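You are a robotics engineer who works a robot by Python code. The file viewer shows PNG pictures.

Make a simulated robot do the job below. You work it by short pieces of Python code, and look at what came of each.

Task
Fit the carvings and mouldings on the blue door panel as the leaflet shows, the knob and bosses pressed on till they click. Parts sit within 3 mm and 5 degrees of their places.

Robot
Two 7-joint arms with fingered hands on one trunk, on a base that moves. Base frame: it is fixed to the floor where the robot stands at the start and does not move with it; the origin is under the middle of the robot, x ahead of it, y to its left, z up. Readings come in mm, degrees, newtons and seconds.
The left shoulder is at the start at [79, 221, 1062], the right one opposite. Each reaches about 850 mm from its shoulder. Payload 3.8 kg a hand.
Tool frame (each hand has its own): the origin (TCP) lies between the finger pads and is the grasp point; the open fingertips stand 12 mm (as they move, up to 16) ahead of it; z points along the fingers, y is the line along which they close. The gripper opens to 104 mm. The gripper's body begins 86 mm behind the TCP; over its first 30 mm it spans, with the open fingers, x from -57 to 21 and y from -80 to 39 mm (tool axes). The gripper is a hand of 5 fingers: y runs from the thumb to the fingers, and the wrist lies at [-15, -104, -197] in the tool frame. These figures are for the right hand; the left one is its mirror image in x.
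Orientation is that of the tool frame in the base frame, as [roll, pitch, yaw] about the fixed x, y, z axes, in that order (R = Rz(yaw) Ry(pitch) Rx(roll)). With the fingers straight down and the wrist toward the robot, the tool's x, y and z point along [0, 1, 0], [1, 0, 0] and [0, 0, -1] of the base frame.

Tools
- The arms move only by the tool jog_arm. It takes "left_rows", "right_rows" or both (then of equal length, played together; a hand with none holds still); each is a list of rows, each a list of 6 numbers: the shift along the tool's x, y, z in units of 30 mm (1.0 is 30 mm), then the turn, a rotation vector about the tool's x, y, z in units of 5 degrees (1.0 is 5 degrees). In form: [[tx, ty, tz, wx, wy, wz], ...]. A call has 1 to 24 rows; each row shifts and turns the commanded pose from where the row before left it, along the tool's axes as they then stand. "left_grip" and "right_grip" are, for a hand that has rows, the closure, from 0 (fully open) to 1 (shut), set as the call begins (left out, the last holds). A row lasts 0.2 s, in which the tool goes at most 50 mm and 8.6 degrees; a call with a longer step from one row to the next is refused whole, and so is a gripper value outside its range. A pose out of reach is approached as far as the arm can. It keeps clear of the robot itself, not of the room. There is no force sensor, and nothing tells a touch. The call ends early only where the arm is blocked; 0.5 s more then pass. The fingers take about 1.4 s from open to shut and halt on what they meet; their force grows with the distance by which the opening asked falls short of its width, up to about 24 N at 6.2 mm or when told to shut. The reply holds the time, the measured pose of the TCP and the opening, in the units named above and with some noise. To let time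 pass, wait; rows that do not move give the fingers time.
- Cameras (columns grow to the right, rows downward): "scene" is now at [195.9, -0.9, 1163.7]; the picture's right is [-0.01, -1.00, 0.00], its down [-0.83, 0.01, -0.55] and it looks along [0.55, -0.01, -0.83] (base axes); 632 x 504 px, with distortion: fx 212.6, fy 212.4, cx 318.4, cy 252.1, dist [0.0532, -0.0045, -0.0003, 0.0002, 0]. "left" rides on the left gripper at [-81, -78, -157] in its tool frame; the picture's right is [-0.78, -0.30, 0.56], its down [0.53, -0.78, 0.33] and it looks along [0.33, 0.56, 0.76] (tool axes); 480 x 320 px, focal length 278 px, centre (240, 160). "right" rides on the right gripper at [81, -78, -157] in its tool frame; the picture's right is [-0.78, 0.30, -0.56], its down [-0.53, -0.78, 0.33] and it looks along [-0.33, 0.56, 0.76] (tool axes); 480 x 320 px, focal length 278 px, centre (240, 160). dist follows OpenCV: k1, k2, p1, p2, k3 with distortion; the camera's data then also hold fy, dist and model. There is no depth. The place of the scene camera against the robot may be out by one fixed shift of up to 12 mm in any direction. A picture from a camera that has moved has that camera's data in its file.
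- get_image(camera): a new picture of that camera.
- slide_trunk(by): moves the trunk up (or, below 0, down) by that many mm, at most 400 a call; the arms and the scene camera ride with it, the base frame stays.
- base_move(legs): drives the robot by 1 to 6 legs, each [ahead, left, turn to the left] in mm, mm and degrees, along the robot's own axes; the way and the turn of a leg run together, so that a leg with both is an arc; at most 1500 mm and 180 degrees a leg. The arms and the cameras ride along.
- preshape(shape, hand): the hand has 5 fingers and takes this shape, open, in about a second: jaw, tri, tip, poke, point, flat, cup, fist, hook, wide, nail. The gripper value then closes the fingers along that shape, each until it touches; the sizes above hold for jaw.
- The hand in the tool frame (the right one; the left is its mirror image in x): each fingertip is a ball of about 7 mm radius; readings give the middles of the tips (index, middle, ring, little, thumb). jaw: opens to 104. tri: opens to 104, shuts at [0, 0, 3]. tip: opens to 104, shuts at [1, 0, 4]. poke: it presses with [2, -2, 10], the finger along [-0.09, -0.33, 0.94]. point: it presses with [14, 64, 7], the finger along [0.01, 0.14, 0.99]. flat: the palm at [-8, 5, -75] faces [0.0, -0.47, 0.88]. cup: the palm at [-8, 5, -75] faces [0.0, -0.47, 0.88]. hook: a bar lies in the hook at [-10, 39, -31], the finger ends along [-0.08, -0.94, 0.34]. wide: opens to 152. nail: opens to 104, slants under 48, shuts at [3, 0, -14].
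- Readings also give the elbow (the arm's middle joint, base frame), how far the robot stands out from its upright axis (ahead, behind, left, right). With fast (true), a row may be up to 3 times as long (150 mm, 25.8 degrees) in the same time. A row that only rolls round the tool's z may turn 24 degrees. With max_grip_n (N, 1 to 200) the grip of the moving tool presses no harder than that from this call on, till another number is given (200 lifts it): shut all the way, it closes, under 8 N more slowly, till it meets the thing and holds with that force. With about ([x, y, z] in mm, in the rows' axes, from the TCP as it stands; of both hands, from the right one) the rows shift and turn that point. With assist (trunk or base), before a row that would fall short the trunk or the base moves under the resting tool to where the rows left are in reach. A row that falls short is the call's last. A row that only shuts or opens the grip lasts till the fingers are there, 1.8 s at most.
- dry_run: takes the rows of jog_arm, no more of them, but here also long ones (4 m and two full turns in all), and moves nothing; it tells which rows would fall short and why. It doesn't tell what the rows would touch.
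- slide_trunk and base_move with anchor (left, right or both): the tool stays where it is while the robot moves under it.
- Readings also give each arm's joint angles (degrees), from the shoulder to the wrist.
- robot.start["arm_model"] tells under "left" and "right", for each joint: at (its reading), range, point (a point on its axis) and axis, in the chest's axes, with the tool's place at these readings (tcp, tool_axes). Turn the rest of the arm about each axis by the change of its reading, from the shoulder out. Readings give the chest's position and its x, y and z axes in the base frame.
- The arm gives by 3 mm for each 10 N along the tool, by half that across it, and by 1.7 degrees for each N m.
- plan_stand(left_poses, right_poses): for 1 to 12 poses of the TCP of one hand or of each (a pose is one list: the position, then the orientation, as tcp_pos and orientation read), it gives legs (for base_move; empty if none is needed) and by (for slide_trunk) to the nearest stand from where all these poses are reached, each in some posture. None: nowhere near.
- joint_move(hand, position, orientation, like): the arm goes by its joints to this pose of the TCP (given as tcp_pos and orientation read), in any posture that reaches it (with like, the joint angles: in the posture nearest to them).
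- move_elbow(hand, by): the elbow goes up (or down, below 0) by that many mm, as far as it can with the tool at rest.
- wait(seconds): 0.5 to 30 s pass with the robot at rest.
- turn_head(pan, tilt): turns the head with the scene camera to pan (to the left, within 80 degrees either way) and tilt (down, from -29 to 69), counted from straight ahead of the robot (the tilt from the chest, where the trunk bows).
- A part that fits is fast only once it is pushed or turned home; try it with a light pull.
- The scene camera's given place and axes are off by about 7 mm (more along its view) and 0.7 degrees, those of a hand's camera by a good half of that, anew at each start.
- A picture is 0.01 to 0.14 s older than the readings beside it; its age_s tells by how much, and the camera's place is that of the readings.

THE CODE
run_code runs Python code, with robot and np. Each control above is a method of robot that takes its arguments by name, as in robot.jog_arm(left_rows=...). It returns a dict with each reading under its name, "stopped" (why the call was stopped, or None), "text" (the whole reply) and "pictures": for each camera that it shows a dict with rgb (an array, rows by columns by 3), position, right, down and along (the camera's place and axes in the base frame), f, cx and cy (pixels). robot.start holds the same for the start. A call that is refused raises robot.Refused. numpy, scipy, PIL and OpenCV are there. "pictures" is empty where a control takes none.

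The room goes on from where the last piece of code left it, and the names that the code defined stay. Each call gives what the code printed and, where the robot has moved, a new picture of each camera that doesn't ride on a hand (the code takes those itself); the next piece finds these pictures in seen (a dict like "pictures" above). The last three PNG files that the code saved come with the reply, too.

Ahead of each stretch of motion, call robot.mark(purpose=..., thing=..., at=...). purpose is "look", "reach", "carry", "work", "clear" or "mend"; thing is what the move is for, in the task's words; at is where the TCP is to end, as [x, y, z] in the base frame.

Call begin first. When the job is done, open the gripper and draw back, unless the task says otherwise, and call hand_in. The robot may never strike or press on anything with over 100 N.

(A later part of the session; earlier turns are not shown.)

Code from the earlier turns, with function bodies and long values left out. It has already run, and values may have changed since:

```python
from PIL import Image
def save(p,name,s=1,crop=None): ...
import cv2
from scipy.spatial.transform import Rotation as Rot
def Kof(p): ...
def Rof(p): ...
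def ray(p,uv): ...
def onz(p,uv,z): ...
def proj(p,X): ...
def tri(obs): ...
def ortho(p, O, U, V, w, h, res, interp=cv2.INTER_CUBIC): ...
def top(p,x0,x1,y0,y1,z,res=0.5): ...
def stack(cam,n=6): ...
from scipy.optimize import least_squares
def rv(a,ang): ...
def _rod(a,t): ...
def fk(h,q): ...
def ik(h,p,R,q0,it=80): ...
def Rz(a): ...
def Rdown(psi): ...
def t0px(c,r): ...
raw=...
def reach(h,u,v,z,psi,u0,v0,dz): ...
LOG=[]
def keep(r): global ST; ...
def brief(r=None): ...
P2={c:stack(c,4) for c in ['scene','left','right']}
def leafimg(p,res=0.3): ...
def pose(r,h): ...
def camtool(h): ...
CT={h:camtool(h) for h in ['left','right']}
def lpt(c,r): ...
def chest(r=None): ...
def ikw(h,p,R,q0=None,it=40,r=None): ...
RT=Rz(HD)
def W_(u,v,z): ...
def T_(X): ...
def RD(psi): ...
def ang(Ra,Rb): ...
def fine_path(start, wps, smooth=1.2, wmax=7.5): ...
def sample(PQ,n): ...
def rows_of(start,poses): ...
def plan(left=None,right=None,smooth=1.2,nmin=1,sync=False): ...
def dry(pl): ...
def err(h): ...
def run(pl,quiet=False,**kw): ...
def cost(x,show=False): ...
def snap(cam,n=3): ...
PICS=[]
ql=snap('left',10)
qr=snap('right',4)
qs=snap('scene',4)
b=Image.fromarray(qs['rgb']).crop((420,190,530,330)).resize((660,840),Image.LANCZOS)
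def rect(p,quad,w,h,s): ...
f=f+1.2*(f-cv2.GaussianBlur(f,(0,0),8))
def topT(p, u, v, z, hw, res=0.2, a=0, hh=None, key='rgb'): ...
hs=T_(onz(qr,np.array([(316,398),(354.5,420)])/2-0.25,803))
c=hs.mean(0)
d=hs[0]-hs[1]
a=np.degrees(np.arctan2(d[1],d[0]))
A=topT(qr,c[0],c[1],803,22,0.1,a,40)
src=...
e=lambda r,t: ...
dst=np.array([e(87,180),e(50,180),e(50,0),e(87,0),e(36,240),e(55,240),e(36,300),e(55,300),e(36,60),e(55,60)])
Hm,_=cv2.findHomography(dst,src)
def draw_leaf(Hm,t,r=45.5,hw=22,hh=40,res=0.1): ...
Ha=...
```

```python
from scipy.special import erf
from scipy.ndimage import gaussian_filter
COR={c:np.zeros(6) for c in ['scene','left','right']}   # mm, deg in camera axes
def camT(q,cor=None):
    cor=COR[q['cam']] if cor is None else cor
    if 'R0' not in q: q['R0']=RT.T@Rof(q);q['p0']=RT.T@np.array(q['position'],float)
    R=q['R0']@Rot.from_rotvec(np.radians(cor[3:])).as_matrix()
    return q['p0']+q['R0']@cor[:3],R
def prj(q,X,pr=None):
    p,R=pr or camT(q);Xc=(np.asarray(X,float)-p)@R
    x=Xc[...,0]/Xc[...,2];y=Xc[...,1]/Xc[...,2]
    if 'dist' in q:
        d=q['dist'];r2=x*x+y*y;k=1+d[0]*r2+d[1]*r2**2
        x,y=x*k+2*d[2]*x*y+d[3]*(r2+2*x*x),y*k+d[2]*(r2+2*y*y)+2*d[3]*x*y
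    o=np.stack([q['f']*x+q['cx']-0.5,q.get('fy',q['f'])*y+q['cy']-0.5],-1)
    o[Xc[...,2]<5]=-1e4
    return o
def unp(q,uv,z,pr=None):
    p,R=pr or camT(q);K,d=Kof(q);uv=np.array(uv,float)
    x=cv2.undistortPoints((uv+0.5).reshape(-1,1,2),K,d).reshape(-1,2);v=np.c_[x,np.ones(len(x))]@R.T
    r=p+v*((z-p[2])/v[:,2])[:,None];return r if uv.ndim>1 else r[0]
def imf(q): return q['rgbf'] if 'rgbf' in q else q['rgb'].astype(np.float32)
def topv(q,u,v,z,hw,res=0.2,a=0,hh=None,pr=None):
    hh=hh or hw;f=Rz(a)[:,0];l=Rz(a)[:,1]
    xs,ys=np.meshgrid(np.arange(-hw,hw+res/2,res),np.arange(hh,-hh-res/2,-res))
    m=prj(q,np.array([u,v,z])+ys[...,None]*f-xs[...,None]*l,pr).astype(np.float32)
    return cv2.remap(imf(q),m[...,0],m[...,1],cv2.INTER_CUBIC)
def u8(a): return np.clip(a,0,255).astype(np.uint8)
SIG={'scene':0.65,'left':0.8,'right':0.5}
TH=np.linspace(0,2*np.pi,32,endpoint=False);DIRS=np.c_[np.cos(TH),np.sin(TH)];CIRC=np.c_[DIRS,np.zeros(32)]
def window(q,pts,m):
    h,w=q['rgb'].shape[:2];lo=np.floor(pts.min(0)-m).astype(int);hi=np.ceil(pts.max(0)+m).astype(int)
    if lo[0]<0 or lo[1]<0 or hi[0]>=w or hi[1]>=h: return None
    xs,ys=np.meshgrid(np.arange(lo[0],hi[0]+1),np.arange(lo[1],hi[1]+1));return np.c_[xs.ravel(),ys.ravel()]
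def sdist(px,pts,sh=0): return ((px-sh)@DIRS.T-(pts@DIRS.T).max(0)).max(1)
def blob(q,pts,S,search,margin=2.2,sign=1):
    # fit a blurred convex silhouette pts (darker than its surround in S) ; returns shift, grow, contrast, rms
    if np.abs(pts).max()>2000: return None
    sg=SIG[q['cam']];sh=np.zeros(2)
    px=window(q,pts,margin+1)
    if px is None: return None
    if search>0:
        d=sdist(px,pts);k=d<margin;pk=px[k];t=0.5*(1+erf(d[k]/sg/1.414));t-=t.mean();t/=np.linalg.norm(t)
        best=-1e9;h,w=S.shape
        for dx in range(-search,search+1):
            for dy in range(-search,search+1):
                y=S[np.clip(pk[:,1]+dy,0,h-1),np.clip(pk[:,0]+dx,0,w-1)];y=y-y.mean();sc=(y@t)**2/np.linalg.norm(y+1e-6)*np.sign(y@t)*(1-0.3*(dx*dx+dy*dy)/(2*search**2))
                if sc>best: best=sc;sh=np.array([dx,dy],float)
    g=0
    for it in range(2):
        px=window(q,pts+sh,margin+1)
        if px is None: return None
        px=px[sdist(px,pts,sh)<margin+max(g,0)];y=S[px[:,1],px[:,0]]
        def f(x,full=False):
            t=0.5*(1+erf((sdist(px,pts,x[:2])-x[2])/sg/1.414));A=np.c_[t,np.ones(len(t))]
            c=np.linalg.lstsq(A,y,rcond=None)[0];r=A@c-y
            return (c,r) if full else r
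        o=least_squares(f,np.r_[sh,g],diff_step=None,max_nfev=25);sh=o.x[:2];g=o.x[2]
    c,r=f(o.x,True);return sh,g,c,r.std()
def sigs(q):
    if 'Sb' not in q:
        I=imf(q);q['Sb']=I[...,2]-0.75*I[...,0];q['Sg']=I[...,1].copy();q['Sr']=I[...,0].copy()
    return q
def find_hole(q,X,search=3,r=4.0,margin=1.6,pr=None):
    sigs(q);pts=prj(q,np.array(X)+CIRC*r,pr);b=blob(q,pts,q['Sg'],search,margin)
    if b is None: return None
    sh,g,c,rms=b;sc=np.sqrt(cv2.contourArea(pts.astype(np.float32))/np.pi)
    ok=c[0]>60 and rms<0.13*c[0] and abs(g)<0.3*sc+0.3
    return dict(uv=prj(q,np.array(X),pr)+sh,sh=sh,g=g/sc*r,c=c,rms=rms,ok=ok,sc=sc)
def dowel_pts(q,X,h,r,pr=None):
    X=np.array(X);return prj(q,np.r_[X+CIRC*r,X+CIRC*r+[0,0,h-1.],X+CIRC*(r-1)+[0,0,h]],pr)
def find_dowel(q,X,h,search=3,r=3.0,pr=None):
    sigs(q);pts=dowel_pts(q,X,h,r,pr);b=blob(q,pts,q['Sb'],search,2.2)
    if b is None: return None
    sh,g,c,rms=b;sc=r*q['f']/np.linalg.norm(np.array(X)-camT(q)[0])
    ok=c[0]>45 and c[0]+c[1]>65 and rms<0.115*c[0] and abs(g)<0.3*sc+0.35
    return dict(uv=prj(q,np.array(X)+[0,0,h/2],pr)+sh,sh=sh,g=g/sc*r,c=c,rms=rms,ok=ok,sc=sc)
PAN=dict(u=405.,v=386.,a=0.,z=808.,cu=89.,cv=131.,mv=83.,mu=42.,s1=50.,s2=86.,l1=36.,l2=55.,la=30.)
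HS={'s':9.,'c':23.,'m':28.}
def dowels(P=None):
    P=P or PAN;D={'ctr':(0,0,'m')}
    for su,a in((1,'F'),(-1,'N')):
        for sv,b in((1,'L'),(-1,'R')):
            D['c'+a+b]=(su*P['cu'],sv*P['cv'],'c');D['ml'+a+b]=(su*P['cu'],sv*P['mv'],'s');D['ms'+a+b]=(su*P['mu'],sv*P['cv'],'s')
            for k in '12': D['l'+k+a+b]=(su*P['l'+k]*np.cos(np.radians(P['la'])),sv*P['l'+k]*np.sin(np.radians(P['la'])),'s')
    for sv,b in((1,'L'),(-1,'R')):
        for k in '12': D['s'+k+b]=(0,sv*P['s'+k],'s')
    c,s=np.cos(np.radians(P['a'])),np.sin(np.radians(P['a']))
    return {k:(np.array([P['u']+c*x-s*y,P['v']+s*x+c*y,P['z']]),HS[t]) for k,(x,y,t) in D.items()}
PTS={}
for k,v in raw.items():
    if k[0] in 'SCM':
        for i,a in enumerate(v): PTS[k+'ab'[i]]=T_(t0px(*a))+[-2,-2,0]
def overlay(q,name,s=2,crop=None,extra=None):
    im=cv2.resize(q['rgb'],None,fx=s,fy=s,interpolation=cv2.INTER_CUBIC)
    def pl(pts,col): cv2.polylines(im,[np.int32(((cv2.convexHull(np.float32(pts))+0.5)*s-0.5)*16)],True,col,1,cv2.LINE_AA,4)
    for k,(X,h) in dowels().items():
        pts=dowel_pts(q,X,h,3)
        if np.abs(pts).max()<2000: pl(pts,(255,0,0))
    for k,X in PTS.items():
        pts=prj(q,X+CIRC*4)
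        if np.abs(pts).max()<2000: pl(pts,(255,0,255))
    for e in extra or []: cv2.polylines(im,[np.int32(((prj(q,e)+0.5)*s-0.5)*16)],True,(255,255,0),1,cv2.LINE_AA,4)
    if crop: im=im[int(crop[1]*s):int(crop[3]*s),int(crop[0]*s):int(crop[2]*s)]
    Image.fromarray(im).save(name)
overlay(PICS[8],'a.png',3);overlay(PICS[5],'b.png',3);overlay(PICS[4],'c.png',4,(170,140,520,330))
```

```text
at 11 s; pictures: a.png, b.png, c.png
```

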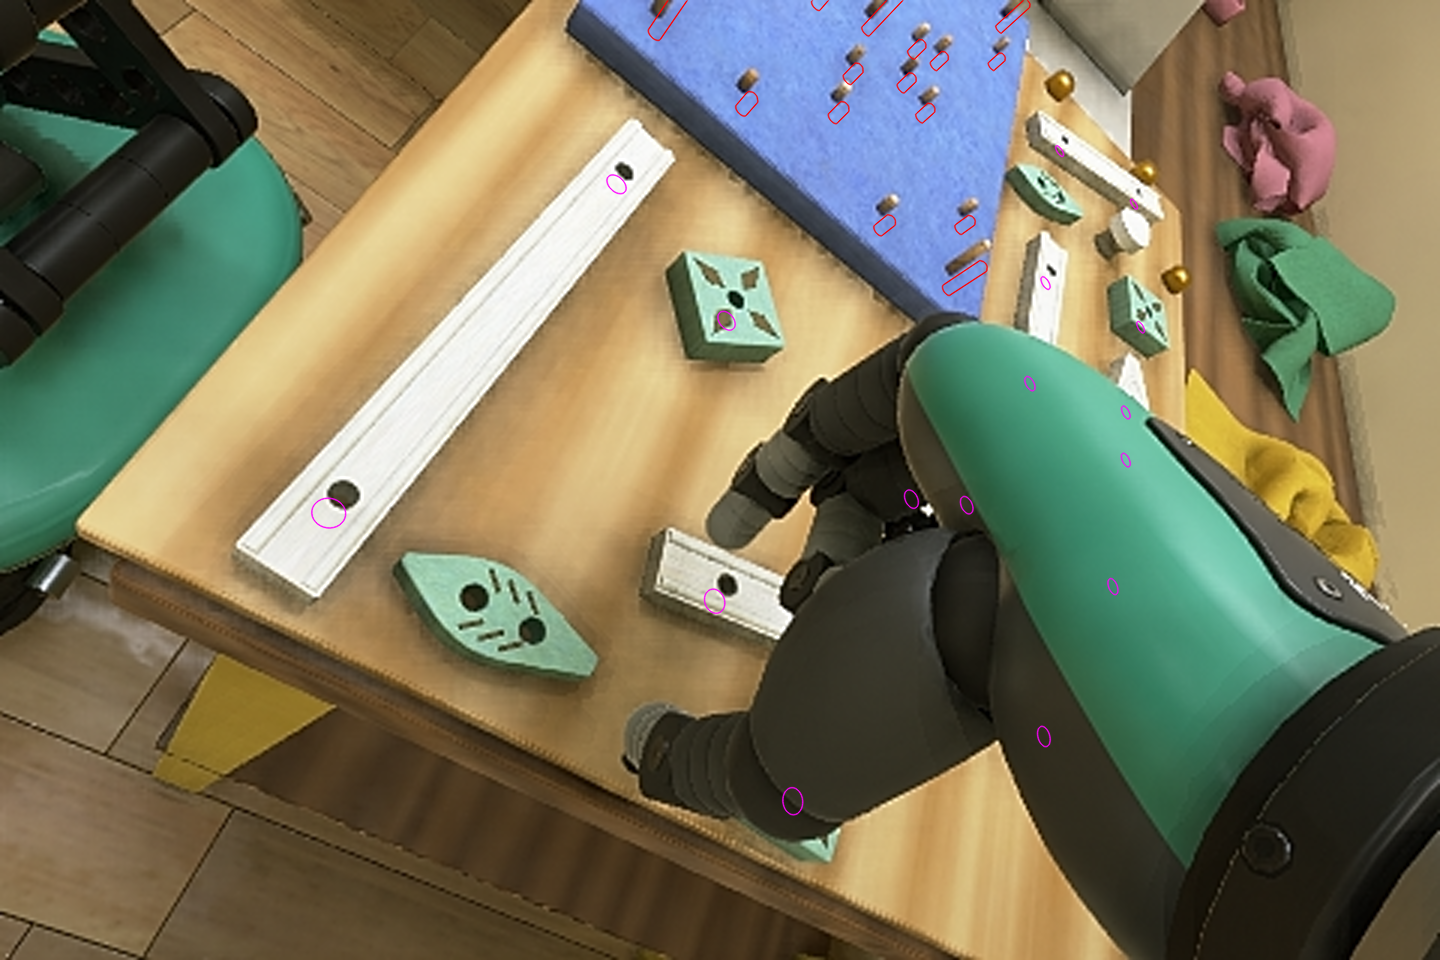

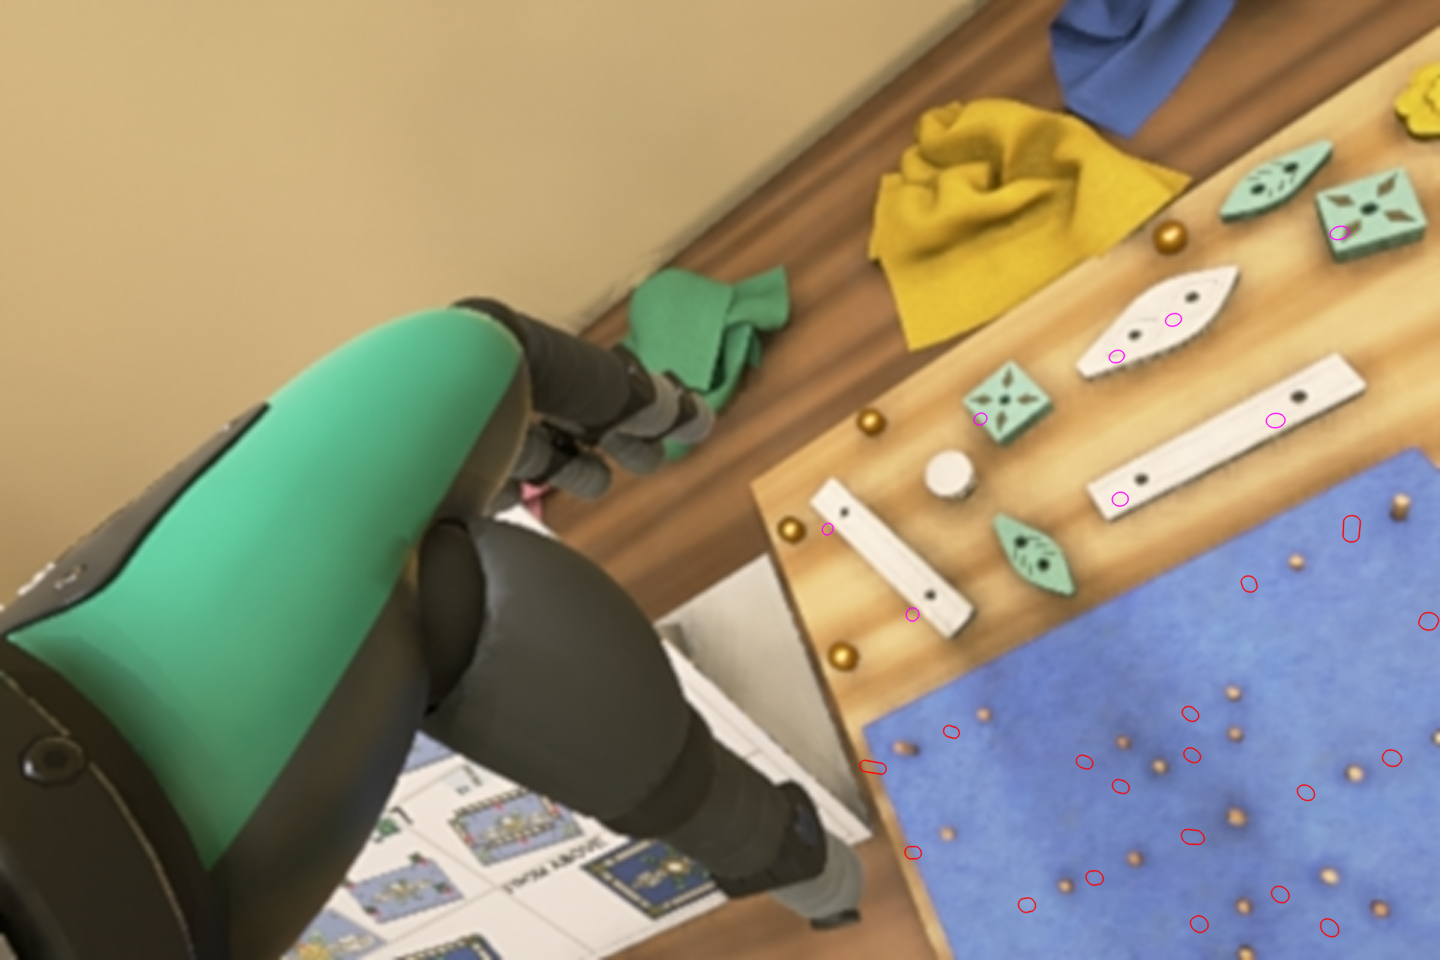

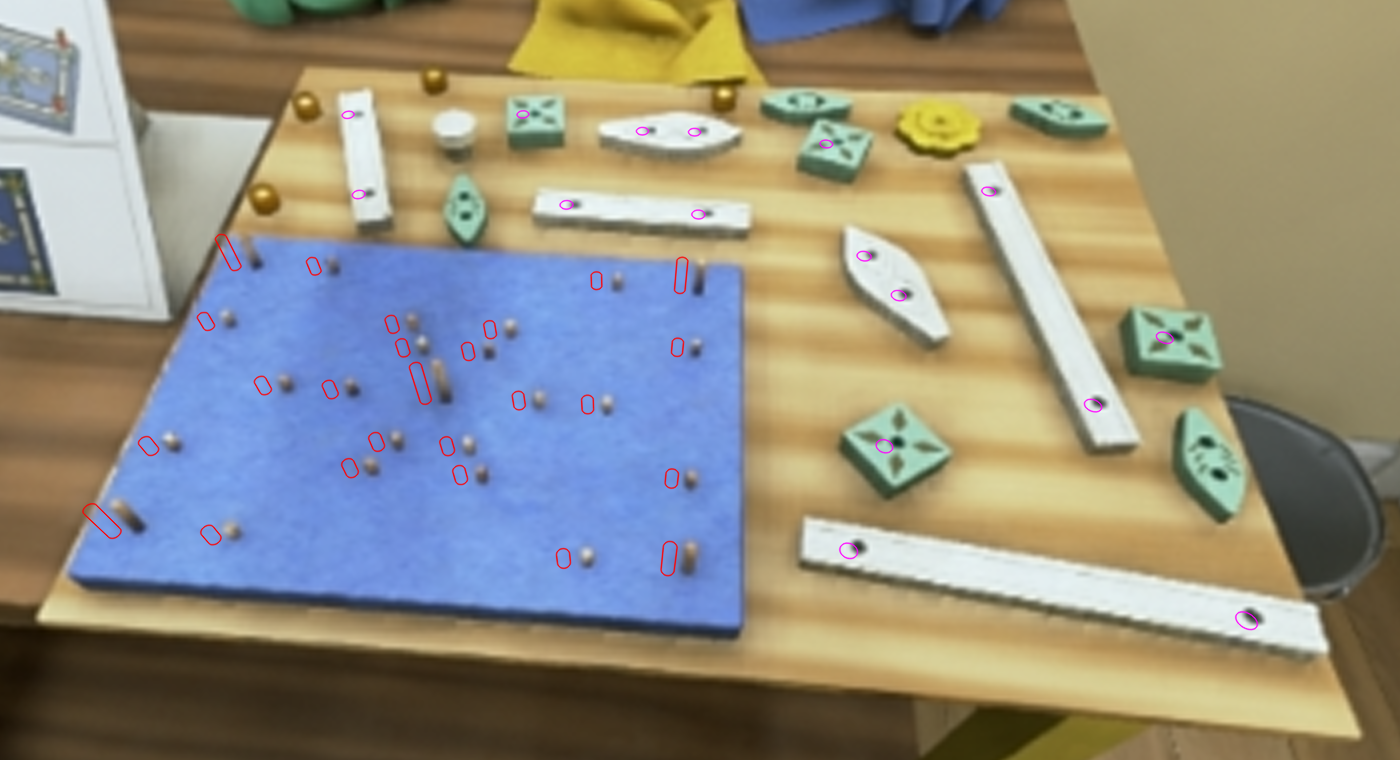

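```python
def pxs(d,s,off=(0,0)): return {k:(np.array(v)+0.5)/s-0.5+off for k,v in d.items()}
MAN={8:pxs(dict(ML2a=(624,171),ML2b=(343,494),C3a=(736,299),ML1b=(727,584),MS2a=(1051,271),MS1b=(1065,139),msNR=(748,79),msFR=(888,204),mlFR=(968,207),cFR=(968,256),s2R=(841,92),s1R=(855,54),l2FR=(929,97),mlFL=(1001,45)),3),
5:pxs(dict(MS1a=(844,511),MS1b=(930,594),MS2a=(1141,479),MS2b=(1298,397),C1a=(1004,400),S1a=(1134,334),S1b=(1191,297),C2a=(1369,208),cFL=(905,748),mlFL=(984,714),msFL=(948,833),mlFR=(1297,561),cFR=(1401,506),ctr=(1236,817),l2FL=(1123,742),l1FL=(1160,766),s1R=(1354,773),s2L=(1066,886)),3),
4:pxs(dict(MS1a=(356,114),MS1b=(369,193),MS2a=(575,204),MS2b=(707,212),C1a=(533,113),C2a=(835,143),S1a=(650,130),S1b=(702,131),S2a=(906,294),S2b=(871,254),ML1a=(996,190),ML1b=(1099,402),ML2a=(858,547),ML2b=(1253,617),C3a=(897,442),C4a=(1173,336),cNL=(128,515),cNR=(689,557),cFR=(699,277),cFL=(252,251),ctr=(441,381)),4,(170,140)),
6:pxs(dict(S1a=(20,113),S1b=(68,142),C2a=(167,219),S2a=(97,375),S2b=(103,328),ML1a=(250,321),ML1b=(156,528),C4a=(254,494)),2)}
MAN[0]={k+'ab'[i]:proj(PICS[0],t0px(*a)) for k,v in raw.items() if k[0] in 'SCM' for i,a in enumerate(v)}
MAN[1]={k:proj(PICS[1],[900-.4*r,350-.4*c,805]) for k,(c,r) in dict(MS1a=(314,307),MS1b=(308,517),C1a=(607,398),S1a=(788,490),S1b=(871,518),C2a=(1067,622),MS2a=(619,636),MS2b=(812,716),msNR=(619,1191),mlFL=(226,686)).items()}
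MAN[2]={k:proj(PICS[2],[800-.33*r,70-.33*c,805]) for k,(c,r) in dict(S1b=(180,328),C2a=(409,452),ML1a=(642,662),C4a=(717,1071)).items()}
OBS=[(i,k,uv,0.6) for i,d in MAN.items() for k,uv in d.items()]
ZG={'C':808.,'M':805.,'S':803.}   # top heights by kind
PK=list(PAN)
PC={}  # per-picture small pose corrections
def BA(obs,verbose=True,perpic=False,freeP=True):
    names=sorted({k for i,k,uv,s in obs if k in PTS});cams=['scene','left','right'];ids=sorted({o[0] for o in obs})
    zk=list(ZG)
    x0=np.r_[np.concatenate([COR[c] for c in cams]),[PAN[k] for k in PK],[ZG[k] for k in zk],np.concatenate([PTS[n][:2] for n in names]) if names else []]
    n0=len(x0)
    if perpic: x0=np.r_[x0,np.concatenate([PC.get(i,np.zeros(6)) for i in ids])]
    by={i:[o for o in obs if o[0]==i] for i in ids}
    byuv={i:np.array([o[2] for o in by[i]]) for i in ids};bys={i:np.array([o[3] for o in by[i]])[:,None] for i in ids}
    def unpack(x):
        cor={c:x[6*j:6*j+6] for j,c in enumerate(cams)};P=dict(zip(PK,x[18:18+len(PK)]));o=18+len(PK)
        Z=dict(zip(zk,x[o:o+len(zk)]));o+=len(zk)
        pts={n:np.r_[x[o+2*j:o+2*j+2],Z[n[0]]] for j,n in enumerate(names)}
        pc={i:(x[n0+6*j:n0+6*j+6] if perpic else np.zeros(6)) for j,i in enumerate(ids)}
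        return cor,P,Z,pts,pc
    def f(x,parts=False):
        cor,P,Z,pts,pc=unpack(x);A={k:X+[0,0,h/2] for k,(X,h) in dowels(P).items()};A.update(pts);out={}
        for i in ids:
            q=PICS[i];out[i]=(prj(q,np.array([A[o[1]] for o in by[i]]),camT(q,cor[q['cam']]+pc[i]))-byuv[i])
        if parts: return out
        r=[(out[i]/bys[i]).ravel() for i in ids]
        r+=[cor['scene']/[8,8,8,.6,.6,.6],cor['left']/[3,3,3,.35,.35,.35],cor['right']/[3,3,3,.35,.35,.35]]
        if perpic: r+=[pc[i]/np.array([.15,.15,.15,.03,.03,.03]) for i in ids]
        r.append((x[18:n0]-x0[18:n0])/100)
        return np.concatenate(r)
    o=least_squares(f,x0,loss='soft_l1',f_scale=2,x_scale='jac')
    cor,P,Z,pts,pc=unpack(o.x);COR.update(cor);PAN.update(P);ZG.update(Z);PTS.update(pts);PC.update(pc)
    res=f(o.x,True);cov=np.linalg.inv(o.jac.T@o.jac);sd=np.sqrt(np.diag(cov))
    if verbose:
        for j,c in enumerate(cams): print(c,COR[c].round(2).tolist(),'sd',sd[6*j:6*j+6].round(2).tolist())
        print({k:round(float(v),2) for k,v in PAN.items()},sd[18:22].round(2).tolist(),{k:round(float(v),2) for k,v in ZG.items()})
        print({i:(len(res[i]),round(float(np.sqrt((res[i]**2).mean())),2)) for i in ids})
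    return {i:list(zip([o[1] for o in by[i]],res[i])) for i in ids}
res=BA(OBS)
def detect(q,search=2,skip=(),verbose=False,pr=None):
    out=[];gs=[]
    for k,(X,h) in dowels().items():
        if k in skip: continue
        d=find_dowel(q,X,h,search,RDOW,pr)
        if d and verbose: print(k,d['sh'].round(2).tolist(),round(d['g'],2),d['c'].round(),round(d['rms'],1),d['ok'])
        if d and d['ok'] and np.abs(d['sh']).max()<search+0.7: out.append((q['id'],k,d['uv'],0.2));gs.append(d['g'])
    for k,X in PTS.items():
        if k in skip: continue
        d=find_hole(q,X,search,pr=pr)
        if d and verbose: print(k,d['sh'].round(2).tolist(),round(d['g'],2),d['c'].round(),round(d['rms'],1),d['ok'])
        if d and d['ok'] and np.abs(d['sh']).max()<search+0.7: out.append((q['id'],k,d['uv'],0.15 if d['sc']>2 else 0.25))
    return out
RDOW=3.0
detect(PICS[8],2,verbose=True);detect(PICS[5],2,verbose=True)
overlay(PICS[8],'a.png',7,(180,0,400,130))
```

```text
scene [6.53, -0.8, -0.73, 0.06, 0.08, -0.39] sd [1.77, 2.09, 2.21, 0.19, 0.18, 0.12]
left [3.12, 4.77, -0.72, -0.33, 0.06, -0.08] sd [2.23, 2.52, 2.14, 0.26, 0.23, 0.2]
right [0.51, 5.16, -4.6, -0.06, -0.28, -0.04] sd [1.74, 1.66, 1.98, 0.2, 0.13, 0.12]
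{'u': 397.27, 'v': 364.01, 'a': -0.25, 'z': 822.59, 'cu': 84.98, 'cv': 124.79, 'mv': 80.65, 'mu': 40.71, 's1': 47.74, 's2': 82.01, 'l1': 35.32, 'l2': 53.37, 'la': 30.06} [0.86, 1.08, 0.17, 2.57] {'C': 819.92, 'M': 815.96, 'S': 816.08}
{0: (16, 0.2), 1: (10, 0.27), 2: (4, 0.39), 4: (21, 0.22), 5: (18, 0.25), 6: (8, 0.22), 8: (14, 0.21)}
mlFL [-0.06, -0.29] -0.34 [117.  15.] 8.7 True
l1FL [-0.26, -0.18] -0.29 [123.   9.] 10.2 True
l2FL [-0.17, -0.31] -0.26 [127.   4.] 9.7 True
cFR [1.37, -1.07] -0.27 [106. -13.] 43.1 False
mlFR [0.17, -0.58] -0.33 [130.  -1.] 10.3 True
msFR [-0.06, -0.39] -0.33 [126.   1.] 10.5 True
l1FR [-0.23, -0.42] -0.43 [128.   4.] 8.2 True
l2FR [-0.09, -0.5] -0.35 [127.   2.] 9.9 True
msNR [0.27, 0.07] -0.44 [142. -13.] 11.0 True
s1R [-0.05, 0.07] -0.42 [125.   3.] 9.2 True
s2R [0.1, -0.21] -0.34 [120.   8.] 12.0 True
S1a [-4.43, 6.84] 10.29 [ -3. 198.] 0.9 False
S2a [-20.43, 12.69] 32.46 [ 0. 38.] 9.6 False
S2b [-19.43, 11.89] 31.38 [ 0. 45.] 54.6 False
C1a [-2.21, 1.31] 0.23 [154.  80.] 41.7 False
C2a [-15.44, 7.53] 28.86 [  6. 141.] 1.6 False
C3a [-0.16, 0.1] -0.4 [219.  21.] 21.7 True
C4a [2.74, -4.7] 14.55 [-7.2e+09  4.7e+01] 1.5 False
MS1a [-0.1, -0.24] -5.43 [ 13871. -13623.] 6.4 False
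MS1b [-0.1, -0.11] -2.13 [ 491. -237.] 20.7 False
MS2a [0.12, 0.03] -1.12 [297. -41.] 21.7 True
MS2b [-8.9, 8.54] 20.88 [  0. 150.] 6.6 False
ML1a [-5.32, 11.97] 15.76 [ 2. 45.] 0.5 False
ML1b [0.09, 0.12] -0.28 [206.  30.] 17.3 True
ML2a [-0.08, 0.31] -0.48 [223.  37.] 20.8 True
ML2b [0.08, 0.14] -0.26 [190.  61.] 19.5 True
ctr [-0.56, -0.28] -0.29 [102. -23.] 8.0 True
cFL [-0.38, -0.13] -0.23 [108.  -6.] 9.0 True
mlFL [0.07, -0.08] -0.08 [100.  -0.] 6.0 True
msFL [-0.16, 0.14] -0.21 [100.   4.] 4.7 True
l1FL [-0.14, -0.05] -0.05 [92. -4.] 4.9 True
l2FL [0.15, -0.04] -0.31 [92. -4.] 4.4 True
cFR [-0.18, -0.03] -0.64 [120. -18.] 7.2 True
mlFR [-0.29, -0.04] -0.41 [113.  -8.] 4.8 True
l1FR [-0.4, 0.03] -0.31 [106.  -4.] 4.9 True
l2FR [-0.33, 0.2] -0.18 [101.   2.] 4.6 True
l1NL [-0.24, -0.55] -0.38 [109. -15.] 4.6 True
l1NR [-0.63, -0.37] -0.03 [99.  1.] 4.8 True
l2NR [-0.84, -0.49] -0.49 [118. -18.] 7.3 True
s1L [-0.27, -0.15] -0.31 [107. -10.] 5.5 True
s2L [-0.09, -0.28] -0.36 [106.  -7.] 5.2 True
s1R [-0.06, -0.15] -0.13 [102.  -3.] 5.2 True
S1a [-0.16, 0.03] -1.4 [176.  63.] 3.0 True
S1b [0.13, -0.12] -1.2 [169.  69.] 3.0 True
C1a [0.02, -0.37] -1.35 [157.  63.] 4.5 True
C2a [-0.02, -0.08] -0.91 [164.  54.] 4.3 True
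MS1a [0.01, -0.2] -1.53 [167.  73.] 3.2 True
MS1b [-0.2, -0.37] -1.36 [162.  68.] 5.2 True
MS2a [-0.12, 0.02] -1.22 [173.  66.] 3.1 True
MS2b [-0.14, -0.19] -1.03 [172.  66.] 4.3 True
at 11 s; pictures: a.png
```

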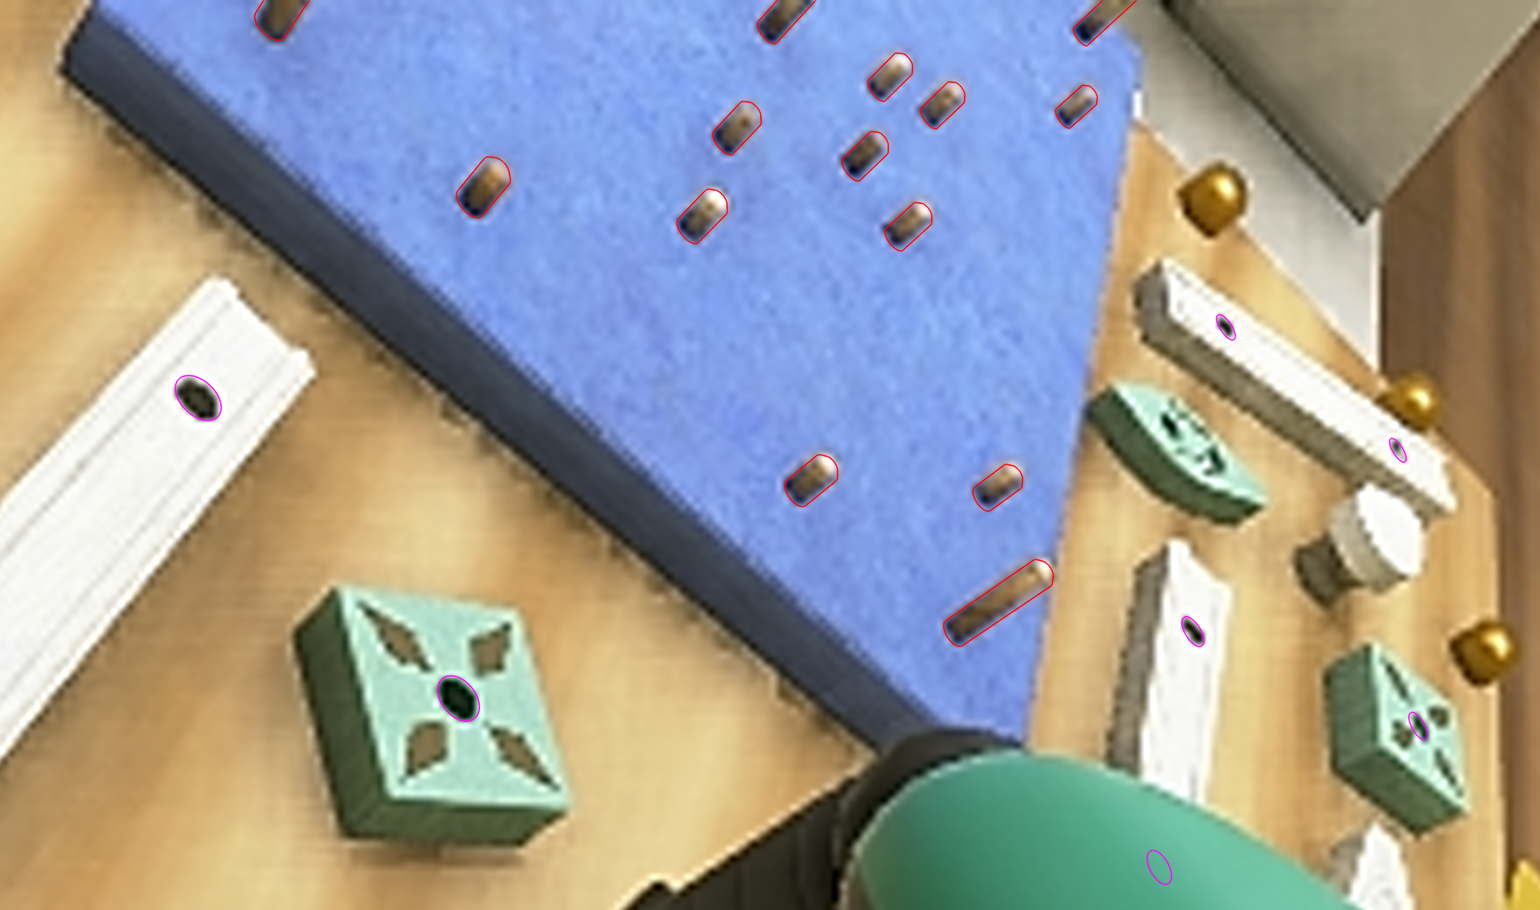

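```python
def sigs(q):
    if 'Sl' not in q:
        I=255*(np.clip(imf(q),0,255)/255)**2.2;q['Sl']=I;q['Sb']=(I[...,2]-0.5*I[...,0]);q['Sg']=I[...,1].copy()
    return q
def find_hole(q,X,search=3,r=3.75,margin=1.6,pr=None):
    sigs(q);pts=prj(q,np.array(X)+CIRC*r,pr);b=blob(q,pts,q['Sg'],search,margin)
    if b is None: return None
    sh,g,c,rms=b;sc=np.sqrt(cv2.contourArea(pts.astype(np.float32))/np.pi)
    ok=c[0]>50 and rms<0.14*c[0] and abs(g)<0.2*sc+0.3
    return dict(uv=prj(q,np.array(X),pr)+sh,sh=sh,g=g/sc*r,c=c,rms=rms,ok=ok,sc=sc)
def find_dowel(q,X,h,search=3,r=3.0,pr=None):
    sigs(q);pts=dowel_pts(q,X,h,r,pr);b=blob(q,pts,q['Sb'],search,2.2)
    if b is None: return None
    sh,g,c,rms=b;sc=r*q['f']/np.linalg.norm(np.array(X)-camT(q)[0])
    ok=c[0]>30 and c[0]+c[1]>40 and rms<0.14*c[0] and abs(g)<0.25*sc+0.35
    return dict(uv=prj(q,np.array(X)+[0,0,h/2],pr)+sh,sh=sh,g=g/sc*r,c=c,rms=rms,ok=ok,sc=sc)
HS.update(s=8.5,c=23.)
detect(PICS[8],2,verbose=True);detect(PICS[1],2,verbose=True)
for it in range(2):
    OBS=sum([detect(PICS[i],2) for i in (0,1,2,3,4,5,6,8,9)],[])
    res=BA(OBS)
print({k:v.round(1).tolist() for k,v in PTS.items()})
for i in (1,8): print([(k,r.round(2).tolist()) for k,r in res[i]])
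```

```text
mlFL [-0.06, -0.25] -0.0 [172.   9.] 14.3 True
l1FL [-0.32, -0.09] -0.09 [173.   5.] 17.0 True
l2FL [-0.2, -0.27] 0.12 [176.   3.] 11.7 True
cFR [2.04, -1.38] 0.45 [127.   4.] 52.4 False
mlFR [0.13, -0.49] -0.03 [170.  -0.] 13.4 True
msFR [-0.16, -0.27] -0.13 [161.  -1.] 16.6 True
l1FR [-0.22, -0.4] -0.07 [180.  -1.] 12.1 True
l2FR [-0.19, -0.42] -0.07 [169.   1.] 15.2 True
msNR [0.27, 0.08] -0.05 [176.  -7.] 14.3 True
s1R [-0.04, 0.09] -0.06 [169.   1.] 12.5 True
s2R [-0.04, -0.02] -0.24 [162.   3.] 20.3 True
S1a [-4.52, 6.81] 10.51 [ -5. 146.] 1.4 False
S1b [9.66, -10.31] 37.32 [ 0. 89.] 48.4 False
S2a [-19.99, 12.36] 31.83 [0. 4.] 1.9 False
S2b [-19.12, 11.57] 30.95 [ 0. 18.] 53.9 False
C1a [-2.18, 1.29] 0.49 [219.  -3.] 56.5 False
C2a [-16.49, 7.98] 31.12 [ 7. 70.] 1.8 False
C3a [-0.19, 0.08] -0.01 [241. -13.] 29.1 True
C4a [-6.22, 2.64] -1.84 [0. 6.] 1.0 False
MS1a [-0.07, -0.19] -3.85 [ 2943. -2701.] 12.7 False
MS1b [-0.1, -0.17] -2.11 [ 710. -462.] 25.0 False
MS2a [0.08, -0.01] -0.69 [345. -89.] 29.7 True
MS2b [-189.07, 159.75] 513.52 [0. 8.] 1.0 False
ML1a [-2.32, 7.0] 7.84 [0. 6.] 0.1 False
ML1b [0.09, 0.15] 0.14 [220.  -4.] 25.9 True
ML2a [-0.11, 0.26] -0.12 [274. -10.] 28.3 True
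ML2b [0.06, 0.14] 0.06 [243.   6.] 24.9 True
ctr [0.07, 0.4] -0.03 [112.  -4.] 6.9 True
cFL [0.18, 0.49] -0.09 [115.  17.] 7.8 True
mlFL [0.03, 0.56] 0.11 [106.  30.] 6.5 True
msFL [0.21, 0.59] 0.25 [100.  32.] 8.3 True
l1FL [0.26, 0.65] 0.31 [101.  24.] 6.5 True
l2FL [0.24, 0.61] 0.15 [107.  18.] 6.5 True
cFR [0.09, 0.82] -0.12 [102.  -4.] 8.0 True
mlFR [0.12, 0.66] 0.05 [97.  3.] 5.8 True
msFR [-0.07, 0.7] 0.3 [94.  1.] 6.8 True
l1FR [0.24, 0.7] 0.3 [96. 13.] 6.9 True
l2FR [-0.08, 0.99] 0.42 [95. 13.] 8.1 True
msNL [42.46, -127.15] 257.34 [ 0. -9.] 45.5 False
l1NL [0.32, 0.26] 0.2 [106.   8.] 4.8 True
l2NL [0.1, 0.19] -0.02 [106.   6.] 6.4 True
msNR [0.1, 0.36] 0.16 [99. -8.] 7.3 True
l1NR [0.11, 0.21] 0.14 [94. 10.] 5.4 True
l2NR [-0.18, 0.03] 0.01 [112.  -4.] 5.5 True
s1L [0.14, 0.52] 0.09 [111.  15.] 5.6 True
s2L [0.09, 0.35] 0.13 [116.  13.] 6.6 True
s1R [0.35, 0.28] -0.02 [86. -4.] 6.0 True
s2R [0.14, 0.39] 0.56 [76. 14.] 5.5 True
S1a [0.09, 0.47] -0.7 [220.   5.] 5.7 True
S1b [0.29, 0.37] -0.49 [220.   7.] 5.6 True
C1a [0.29, 0.17] -0.53 [200.  -1.] 6.1 True
C2a [0.22, 0.36] -0.34 [185.   3.] 5.9 True
MS1a [0.09, 0.46] -0.85 [227.   8.] 5.2 True
MS1b [0.14, 0.25] -0.67 [218.  15.] 5.1 True
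MS2a [0.11, 0.47] -0.5 [211.  10.] 5.9 True
MS2b [0.18, 0.24] -0.29 [211.  13.] 7.3 True
scene [6.33, -10.75, -13.44, -0.02, 0.1, -0.32] sd [0.56, 0.88, 0.72, 0.06, 0.05, 0.03]
left [-4.46, -0.66, -13.57, -0.23, -0.05, 0.02] sd [0.99, 1.01, 0.9, 0.11, 0.11, 0.06]
right [9.29, -0.86, -16.51, -0.2, -0.24, -0.07] sd [1.05, 0.64, 0.77, 0.09, 0.06, 0.04]
{'u': 397.46, 'v': 363.68, 'a': -0.33, 'z': 838.38, 'cu': 84.73, 'cv': 124.68, 'mv': 80.37, 'mu': 40.39, 's1': 47.87, 's2': 81.85, 'l1': 34.95, 'l2': 52.81, 'la': 30.09} [0.26, 0.31, 0.04, 1.28] {'C': 835.79, 'M': 831.89, 'S': 832.37}
{0: (30, 0.32), 1: (28, 0.2), 2: (4, 0.39), 3: (8, 0.22), 4: (36, 0.18), 5: (24, 0.2), 6: (8, 0.24), 8: (15, 0.13), 9: (34, 0.16)}
scene [5.01, -11.45, -15.16, 0.12, 0.21, -0.26] sd [0.41, 0.74, 0.51, 0.04, 0.03, 0.02]
left [-6.41, -0.43, -15.12, -0.06, -0.01, -0.01] sd [0.9, 0.96, 0.76, 0.1, 0.11, 0.06]
right [11.25, -3.02, -18.88, -0.36, -0.28, -0.02] sd [0.91, 0.47, 0.55, 0.08, 0.05, 0.04]
{'u': 397.89, 'v': 364.03, 'a': -0.4, 'z': 841.01, 'cu': 84.74, 'cv': 124.52, 'mv': 80.25, 'mu': 40.41, 's1': 47.8, 's2': 81.71, 'l1': 34.9, 'l2': 52.77, 'la': 30.11} [0.23, 0.28, 0.04, 1.07] {'C': 838.76, 'M': 834.69, 'S': 835.41}
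{0: (31, 0.33), 1: (28, 0.2), 2: (4, 0.44), 3: (28, 0.12), 4: (36, 0.17), 5: (24, 0.21), 6: (8, 0.24), 8: (15, 0.16), 9: (34, 0.16)}
{'S1a': [632.1, 272.6, 835.4], 'S1b': [633.4, 238.8, 835.4], 'S2a': [494.5, 124.0, 835.4], 'S2b': [524.4, 139.8, 835.4], 'C1a': [639.9, 349.3, 838.8], 'C2a': [620.8, 154.4, 838.8], 'C3a': [390.5, 140.5, 838.8], 'C4a': [469.2, -6.0, 838.8], 'MS1a': [635.4, 469.0, 834.7], 'MS1b': [558.8, 443.1, 834.7], 'MS2a': [557.2, 314.5, 834.7], 'MS2b': [554.4, 233.9, 834.7], 'ML1a': [584.7, 62.5, 834.7], 'ML1b': [425.5, 38.6, 834.7], 'ML2a': [333.8, 162.6, 834.7], 'ML2b': [314.9, 3.8, 834.7]}
[('ctr', [-0.04, -0.16]), ('cFL', [0.06, -0.13]), ('mlFL', [0.28, -0.2]), ('msFL', [0.01, -0.18]), ('l1FL', [-0.06, -0.16]), ('l2FL', [0.01, -0.05]), ('cFR', [-0.23, -0.43]), ('mlFR', [-0.31, -0.24]), ('msFR', [-0.02, -0.25]), ('l1FR', [-0.28, -0.2]), ('l2FR', [0.02, -0.38]), ('l1NL', [-0.19, -0.26]), ('l2NL', [0.05, -0.3]), ('msNR', [-0.29, -0.33]), ('l1NR', [-0.24, -0.22]), ('l2NR', [-0.04, -0.16]), ('s1L', [-0.14, -0.27]), ('s2L', [0.12, -0.1]), ('s1R', [-0.25, -0.02]), ('s2R', [-0.31, -0.14]), ('S1a', [-0.09, -0.07]), ('S1b', [-0.11, -0.22]), ('C1a', [-0.0, -0.23]), ('C2a', [-0.15, -0.34]), ('MS1a', [0.07, -0.25]), ('MS1b', [-0.01, -0.29]), ('MS2a', [-0.07, -0.18]), ('MS2b', [-0.05, -0.15])]
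[('mlFL', [0.16, 0.04]), ('l1FL', [0.25, -0.17]), ('l2FL', [0.08, -0.04]), ('mlFR', [-0.27, 0.35]), ('msFR', [-0.12, 0.21]), ('l1FR', [0.11, 0.09]), ('l2FR', [0.01, 0.05]), ('msNR', [-0.19, 0.11]), ('s1R', [0.03, -0.1]), ('s2R', [0.01, -0.03]), ('C3a', [0.12, -0.15]), ('MS2a', [0.0, -0.06]), ('ML1b', [-0.26, 0.08]), ('ML2a', [0.21, -0.31]), ('ML2b', [0.1, -0.06])]
at 11 s; pictures: none, as the robot has not moved
```

```python
for i in (1,2): PICS[i]['st']={k:v for k,v in robot.start.items() if k not in('pictures','text','arm_model')}
PICS[0]['st']=PICS[1]['st'];PICS[3]['st']=PICS[1]['st']
for i in (4,5,6): PICS[i]['st']=LOG[1]
def poseT(st,h):
    p,R=pose(st,h);return T_(p),RT.T@R
def tipsT(st,h):
    p,R=poseT(st,h);return p+np.array(st[h+'_fingertips'])@R.T
def tipview(i,h,cor,crop,s=8,which=(0,4)):
    q=PICS[i];im=cv2.resize(q['rgb'],None,fx=s,fy=s,interpolation=cv2.INTER_CUBIC);pr=camT(q,cor)
    im=u8(255*(im/255.)**0.7)
    for X in tipsT(q['st'],h)[list(which)]:
        c=(prj(q,X,pr)+.5)*s-.5;r=7*q['f']/((X-pr[0])@pr[1][:,2])*s
        cv2.circle(im,tuple(np.int32(c)),int(r),(255,0,0),1);cv2.circle(im,tuple(np.int32(c)),2,(255,0,0),-1);print(i,c-np.array(crop[:2])*s,r)
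    return im[crop[1]*s:crop[3]*s,crop[0]*s:crop[2]*s]
z6=np.zeros(6)
Image.fromarray(np.hstack([tipview(8,'right',z6,(190,140,280,270),7),tipview(7,'left',z6,(200,140,290,270),7)])).save('a.png')
Image.fromarray(np.hstack([tipview(2,'right',z6,(180,110,300,320),5,(0,1,2,4)),tipview(1,'left',z6,(180,110,300,320),5,(0,1,2,4))])).save('b.png')
Image.fromarray(tipview(9,'right',z6,(440,190,540,260),10)).save('c.png')
for i in (1,5,7): 
    p,R=poseT(PICS[i]['st'],'left');pr=camT(PICS[i],z6);print((R.T@(pr[0]-p)).round(2).tolist(),np.degrees(Rot.from_matrix(R.T@pr[1]@CT['left'][1].T).as_rotvec()).round(2).tolist())
for i in (2,6,8): 
    p,R=poseT(PICS[i]['st'],'right');pr=camT(PICS[i],z6);print((R.T@(pr[0]-p)).round(2).tolist(),np.degrees(Rot.from_matrix(R.T@pr[1]@CT['right'][1].T).as_rotvec()).round(2).tolist())
```

```text
8 [424.9 283.2] 65.78718956479605
8 [255.6 813.1] 78.55724713782473
7 [242.6 283.3] 65.44094097994787
7 [414.5 799.8] 77.91415603254498
2 [368.  176.7] 43.8692358379744
2 [440.8 236.4] 42.46245271417032
2 [533.1 280.7] 41.973958758983485
2 [134.9 977.2] 61.62884447015525
1 [235.1 179.4] 43.93365084247709
1 [163.4 232.7] 42.64902056634555
1 [ 68.5 271.6] 42.02237921504509
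1 [473.5 969.1] 61.31092175844391
9 [345.2 415.5] 40.13795816958351
9 [740.9 431. ] 40.77759536621848
[-82.01, -77.06, -155.66] [-0.0, -0.0, -0.0]
[-80.64, -77.33, -156.1] [-0.02, -0.14, 0.07]
[-80.69, -77.41, -156.47] [0.04, -0.15, 0.19]
[81.83, -77.57, -155.81] [-0.0, 0.0, 0.0]
[81.57, -78.67, -156.71] [-0.06, -0.06, 0.08]
[83.23, -76.76, -153.99] [0.08, -0.12, -0.03]
at 11 s; pictures: a.png, b.png, c.png
```

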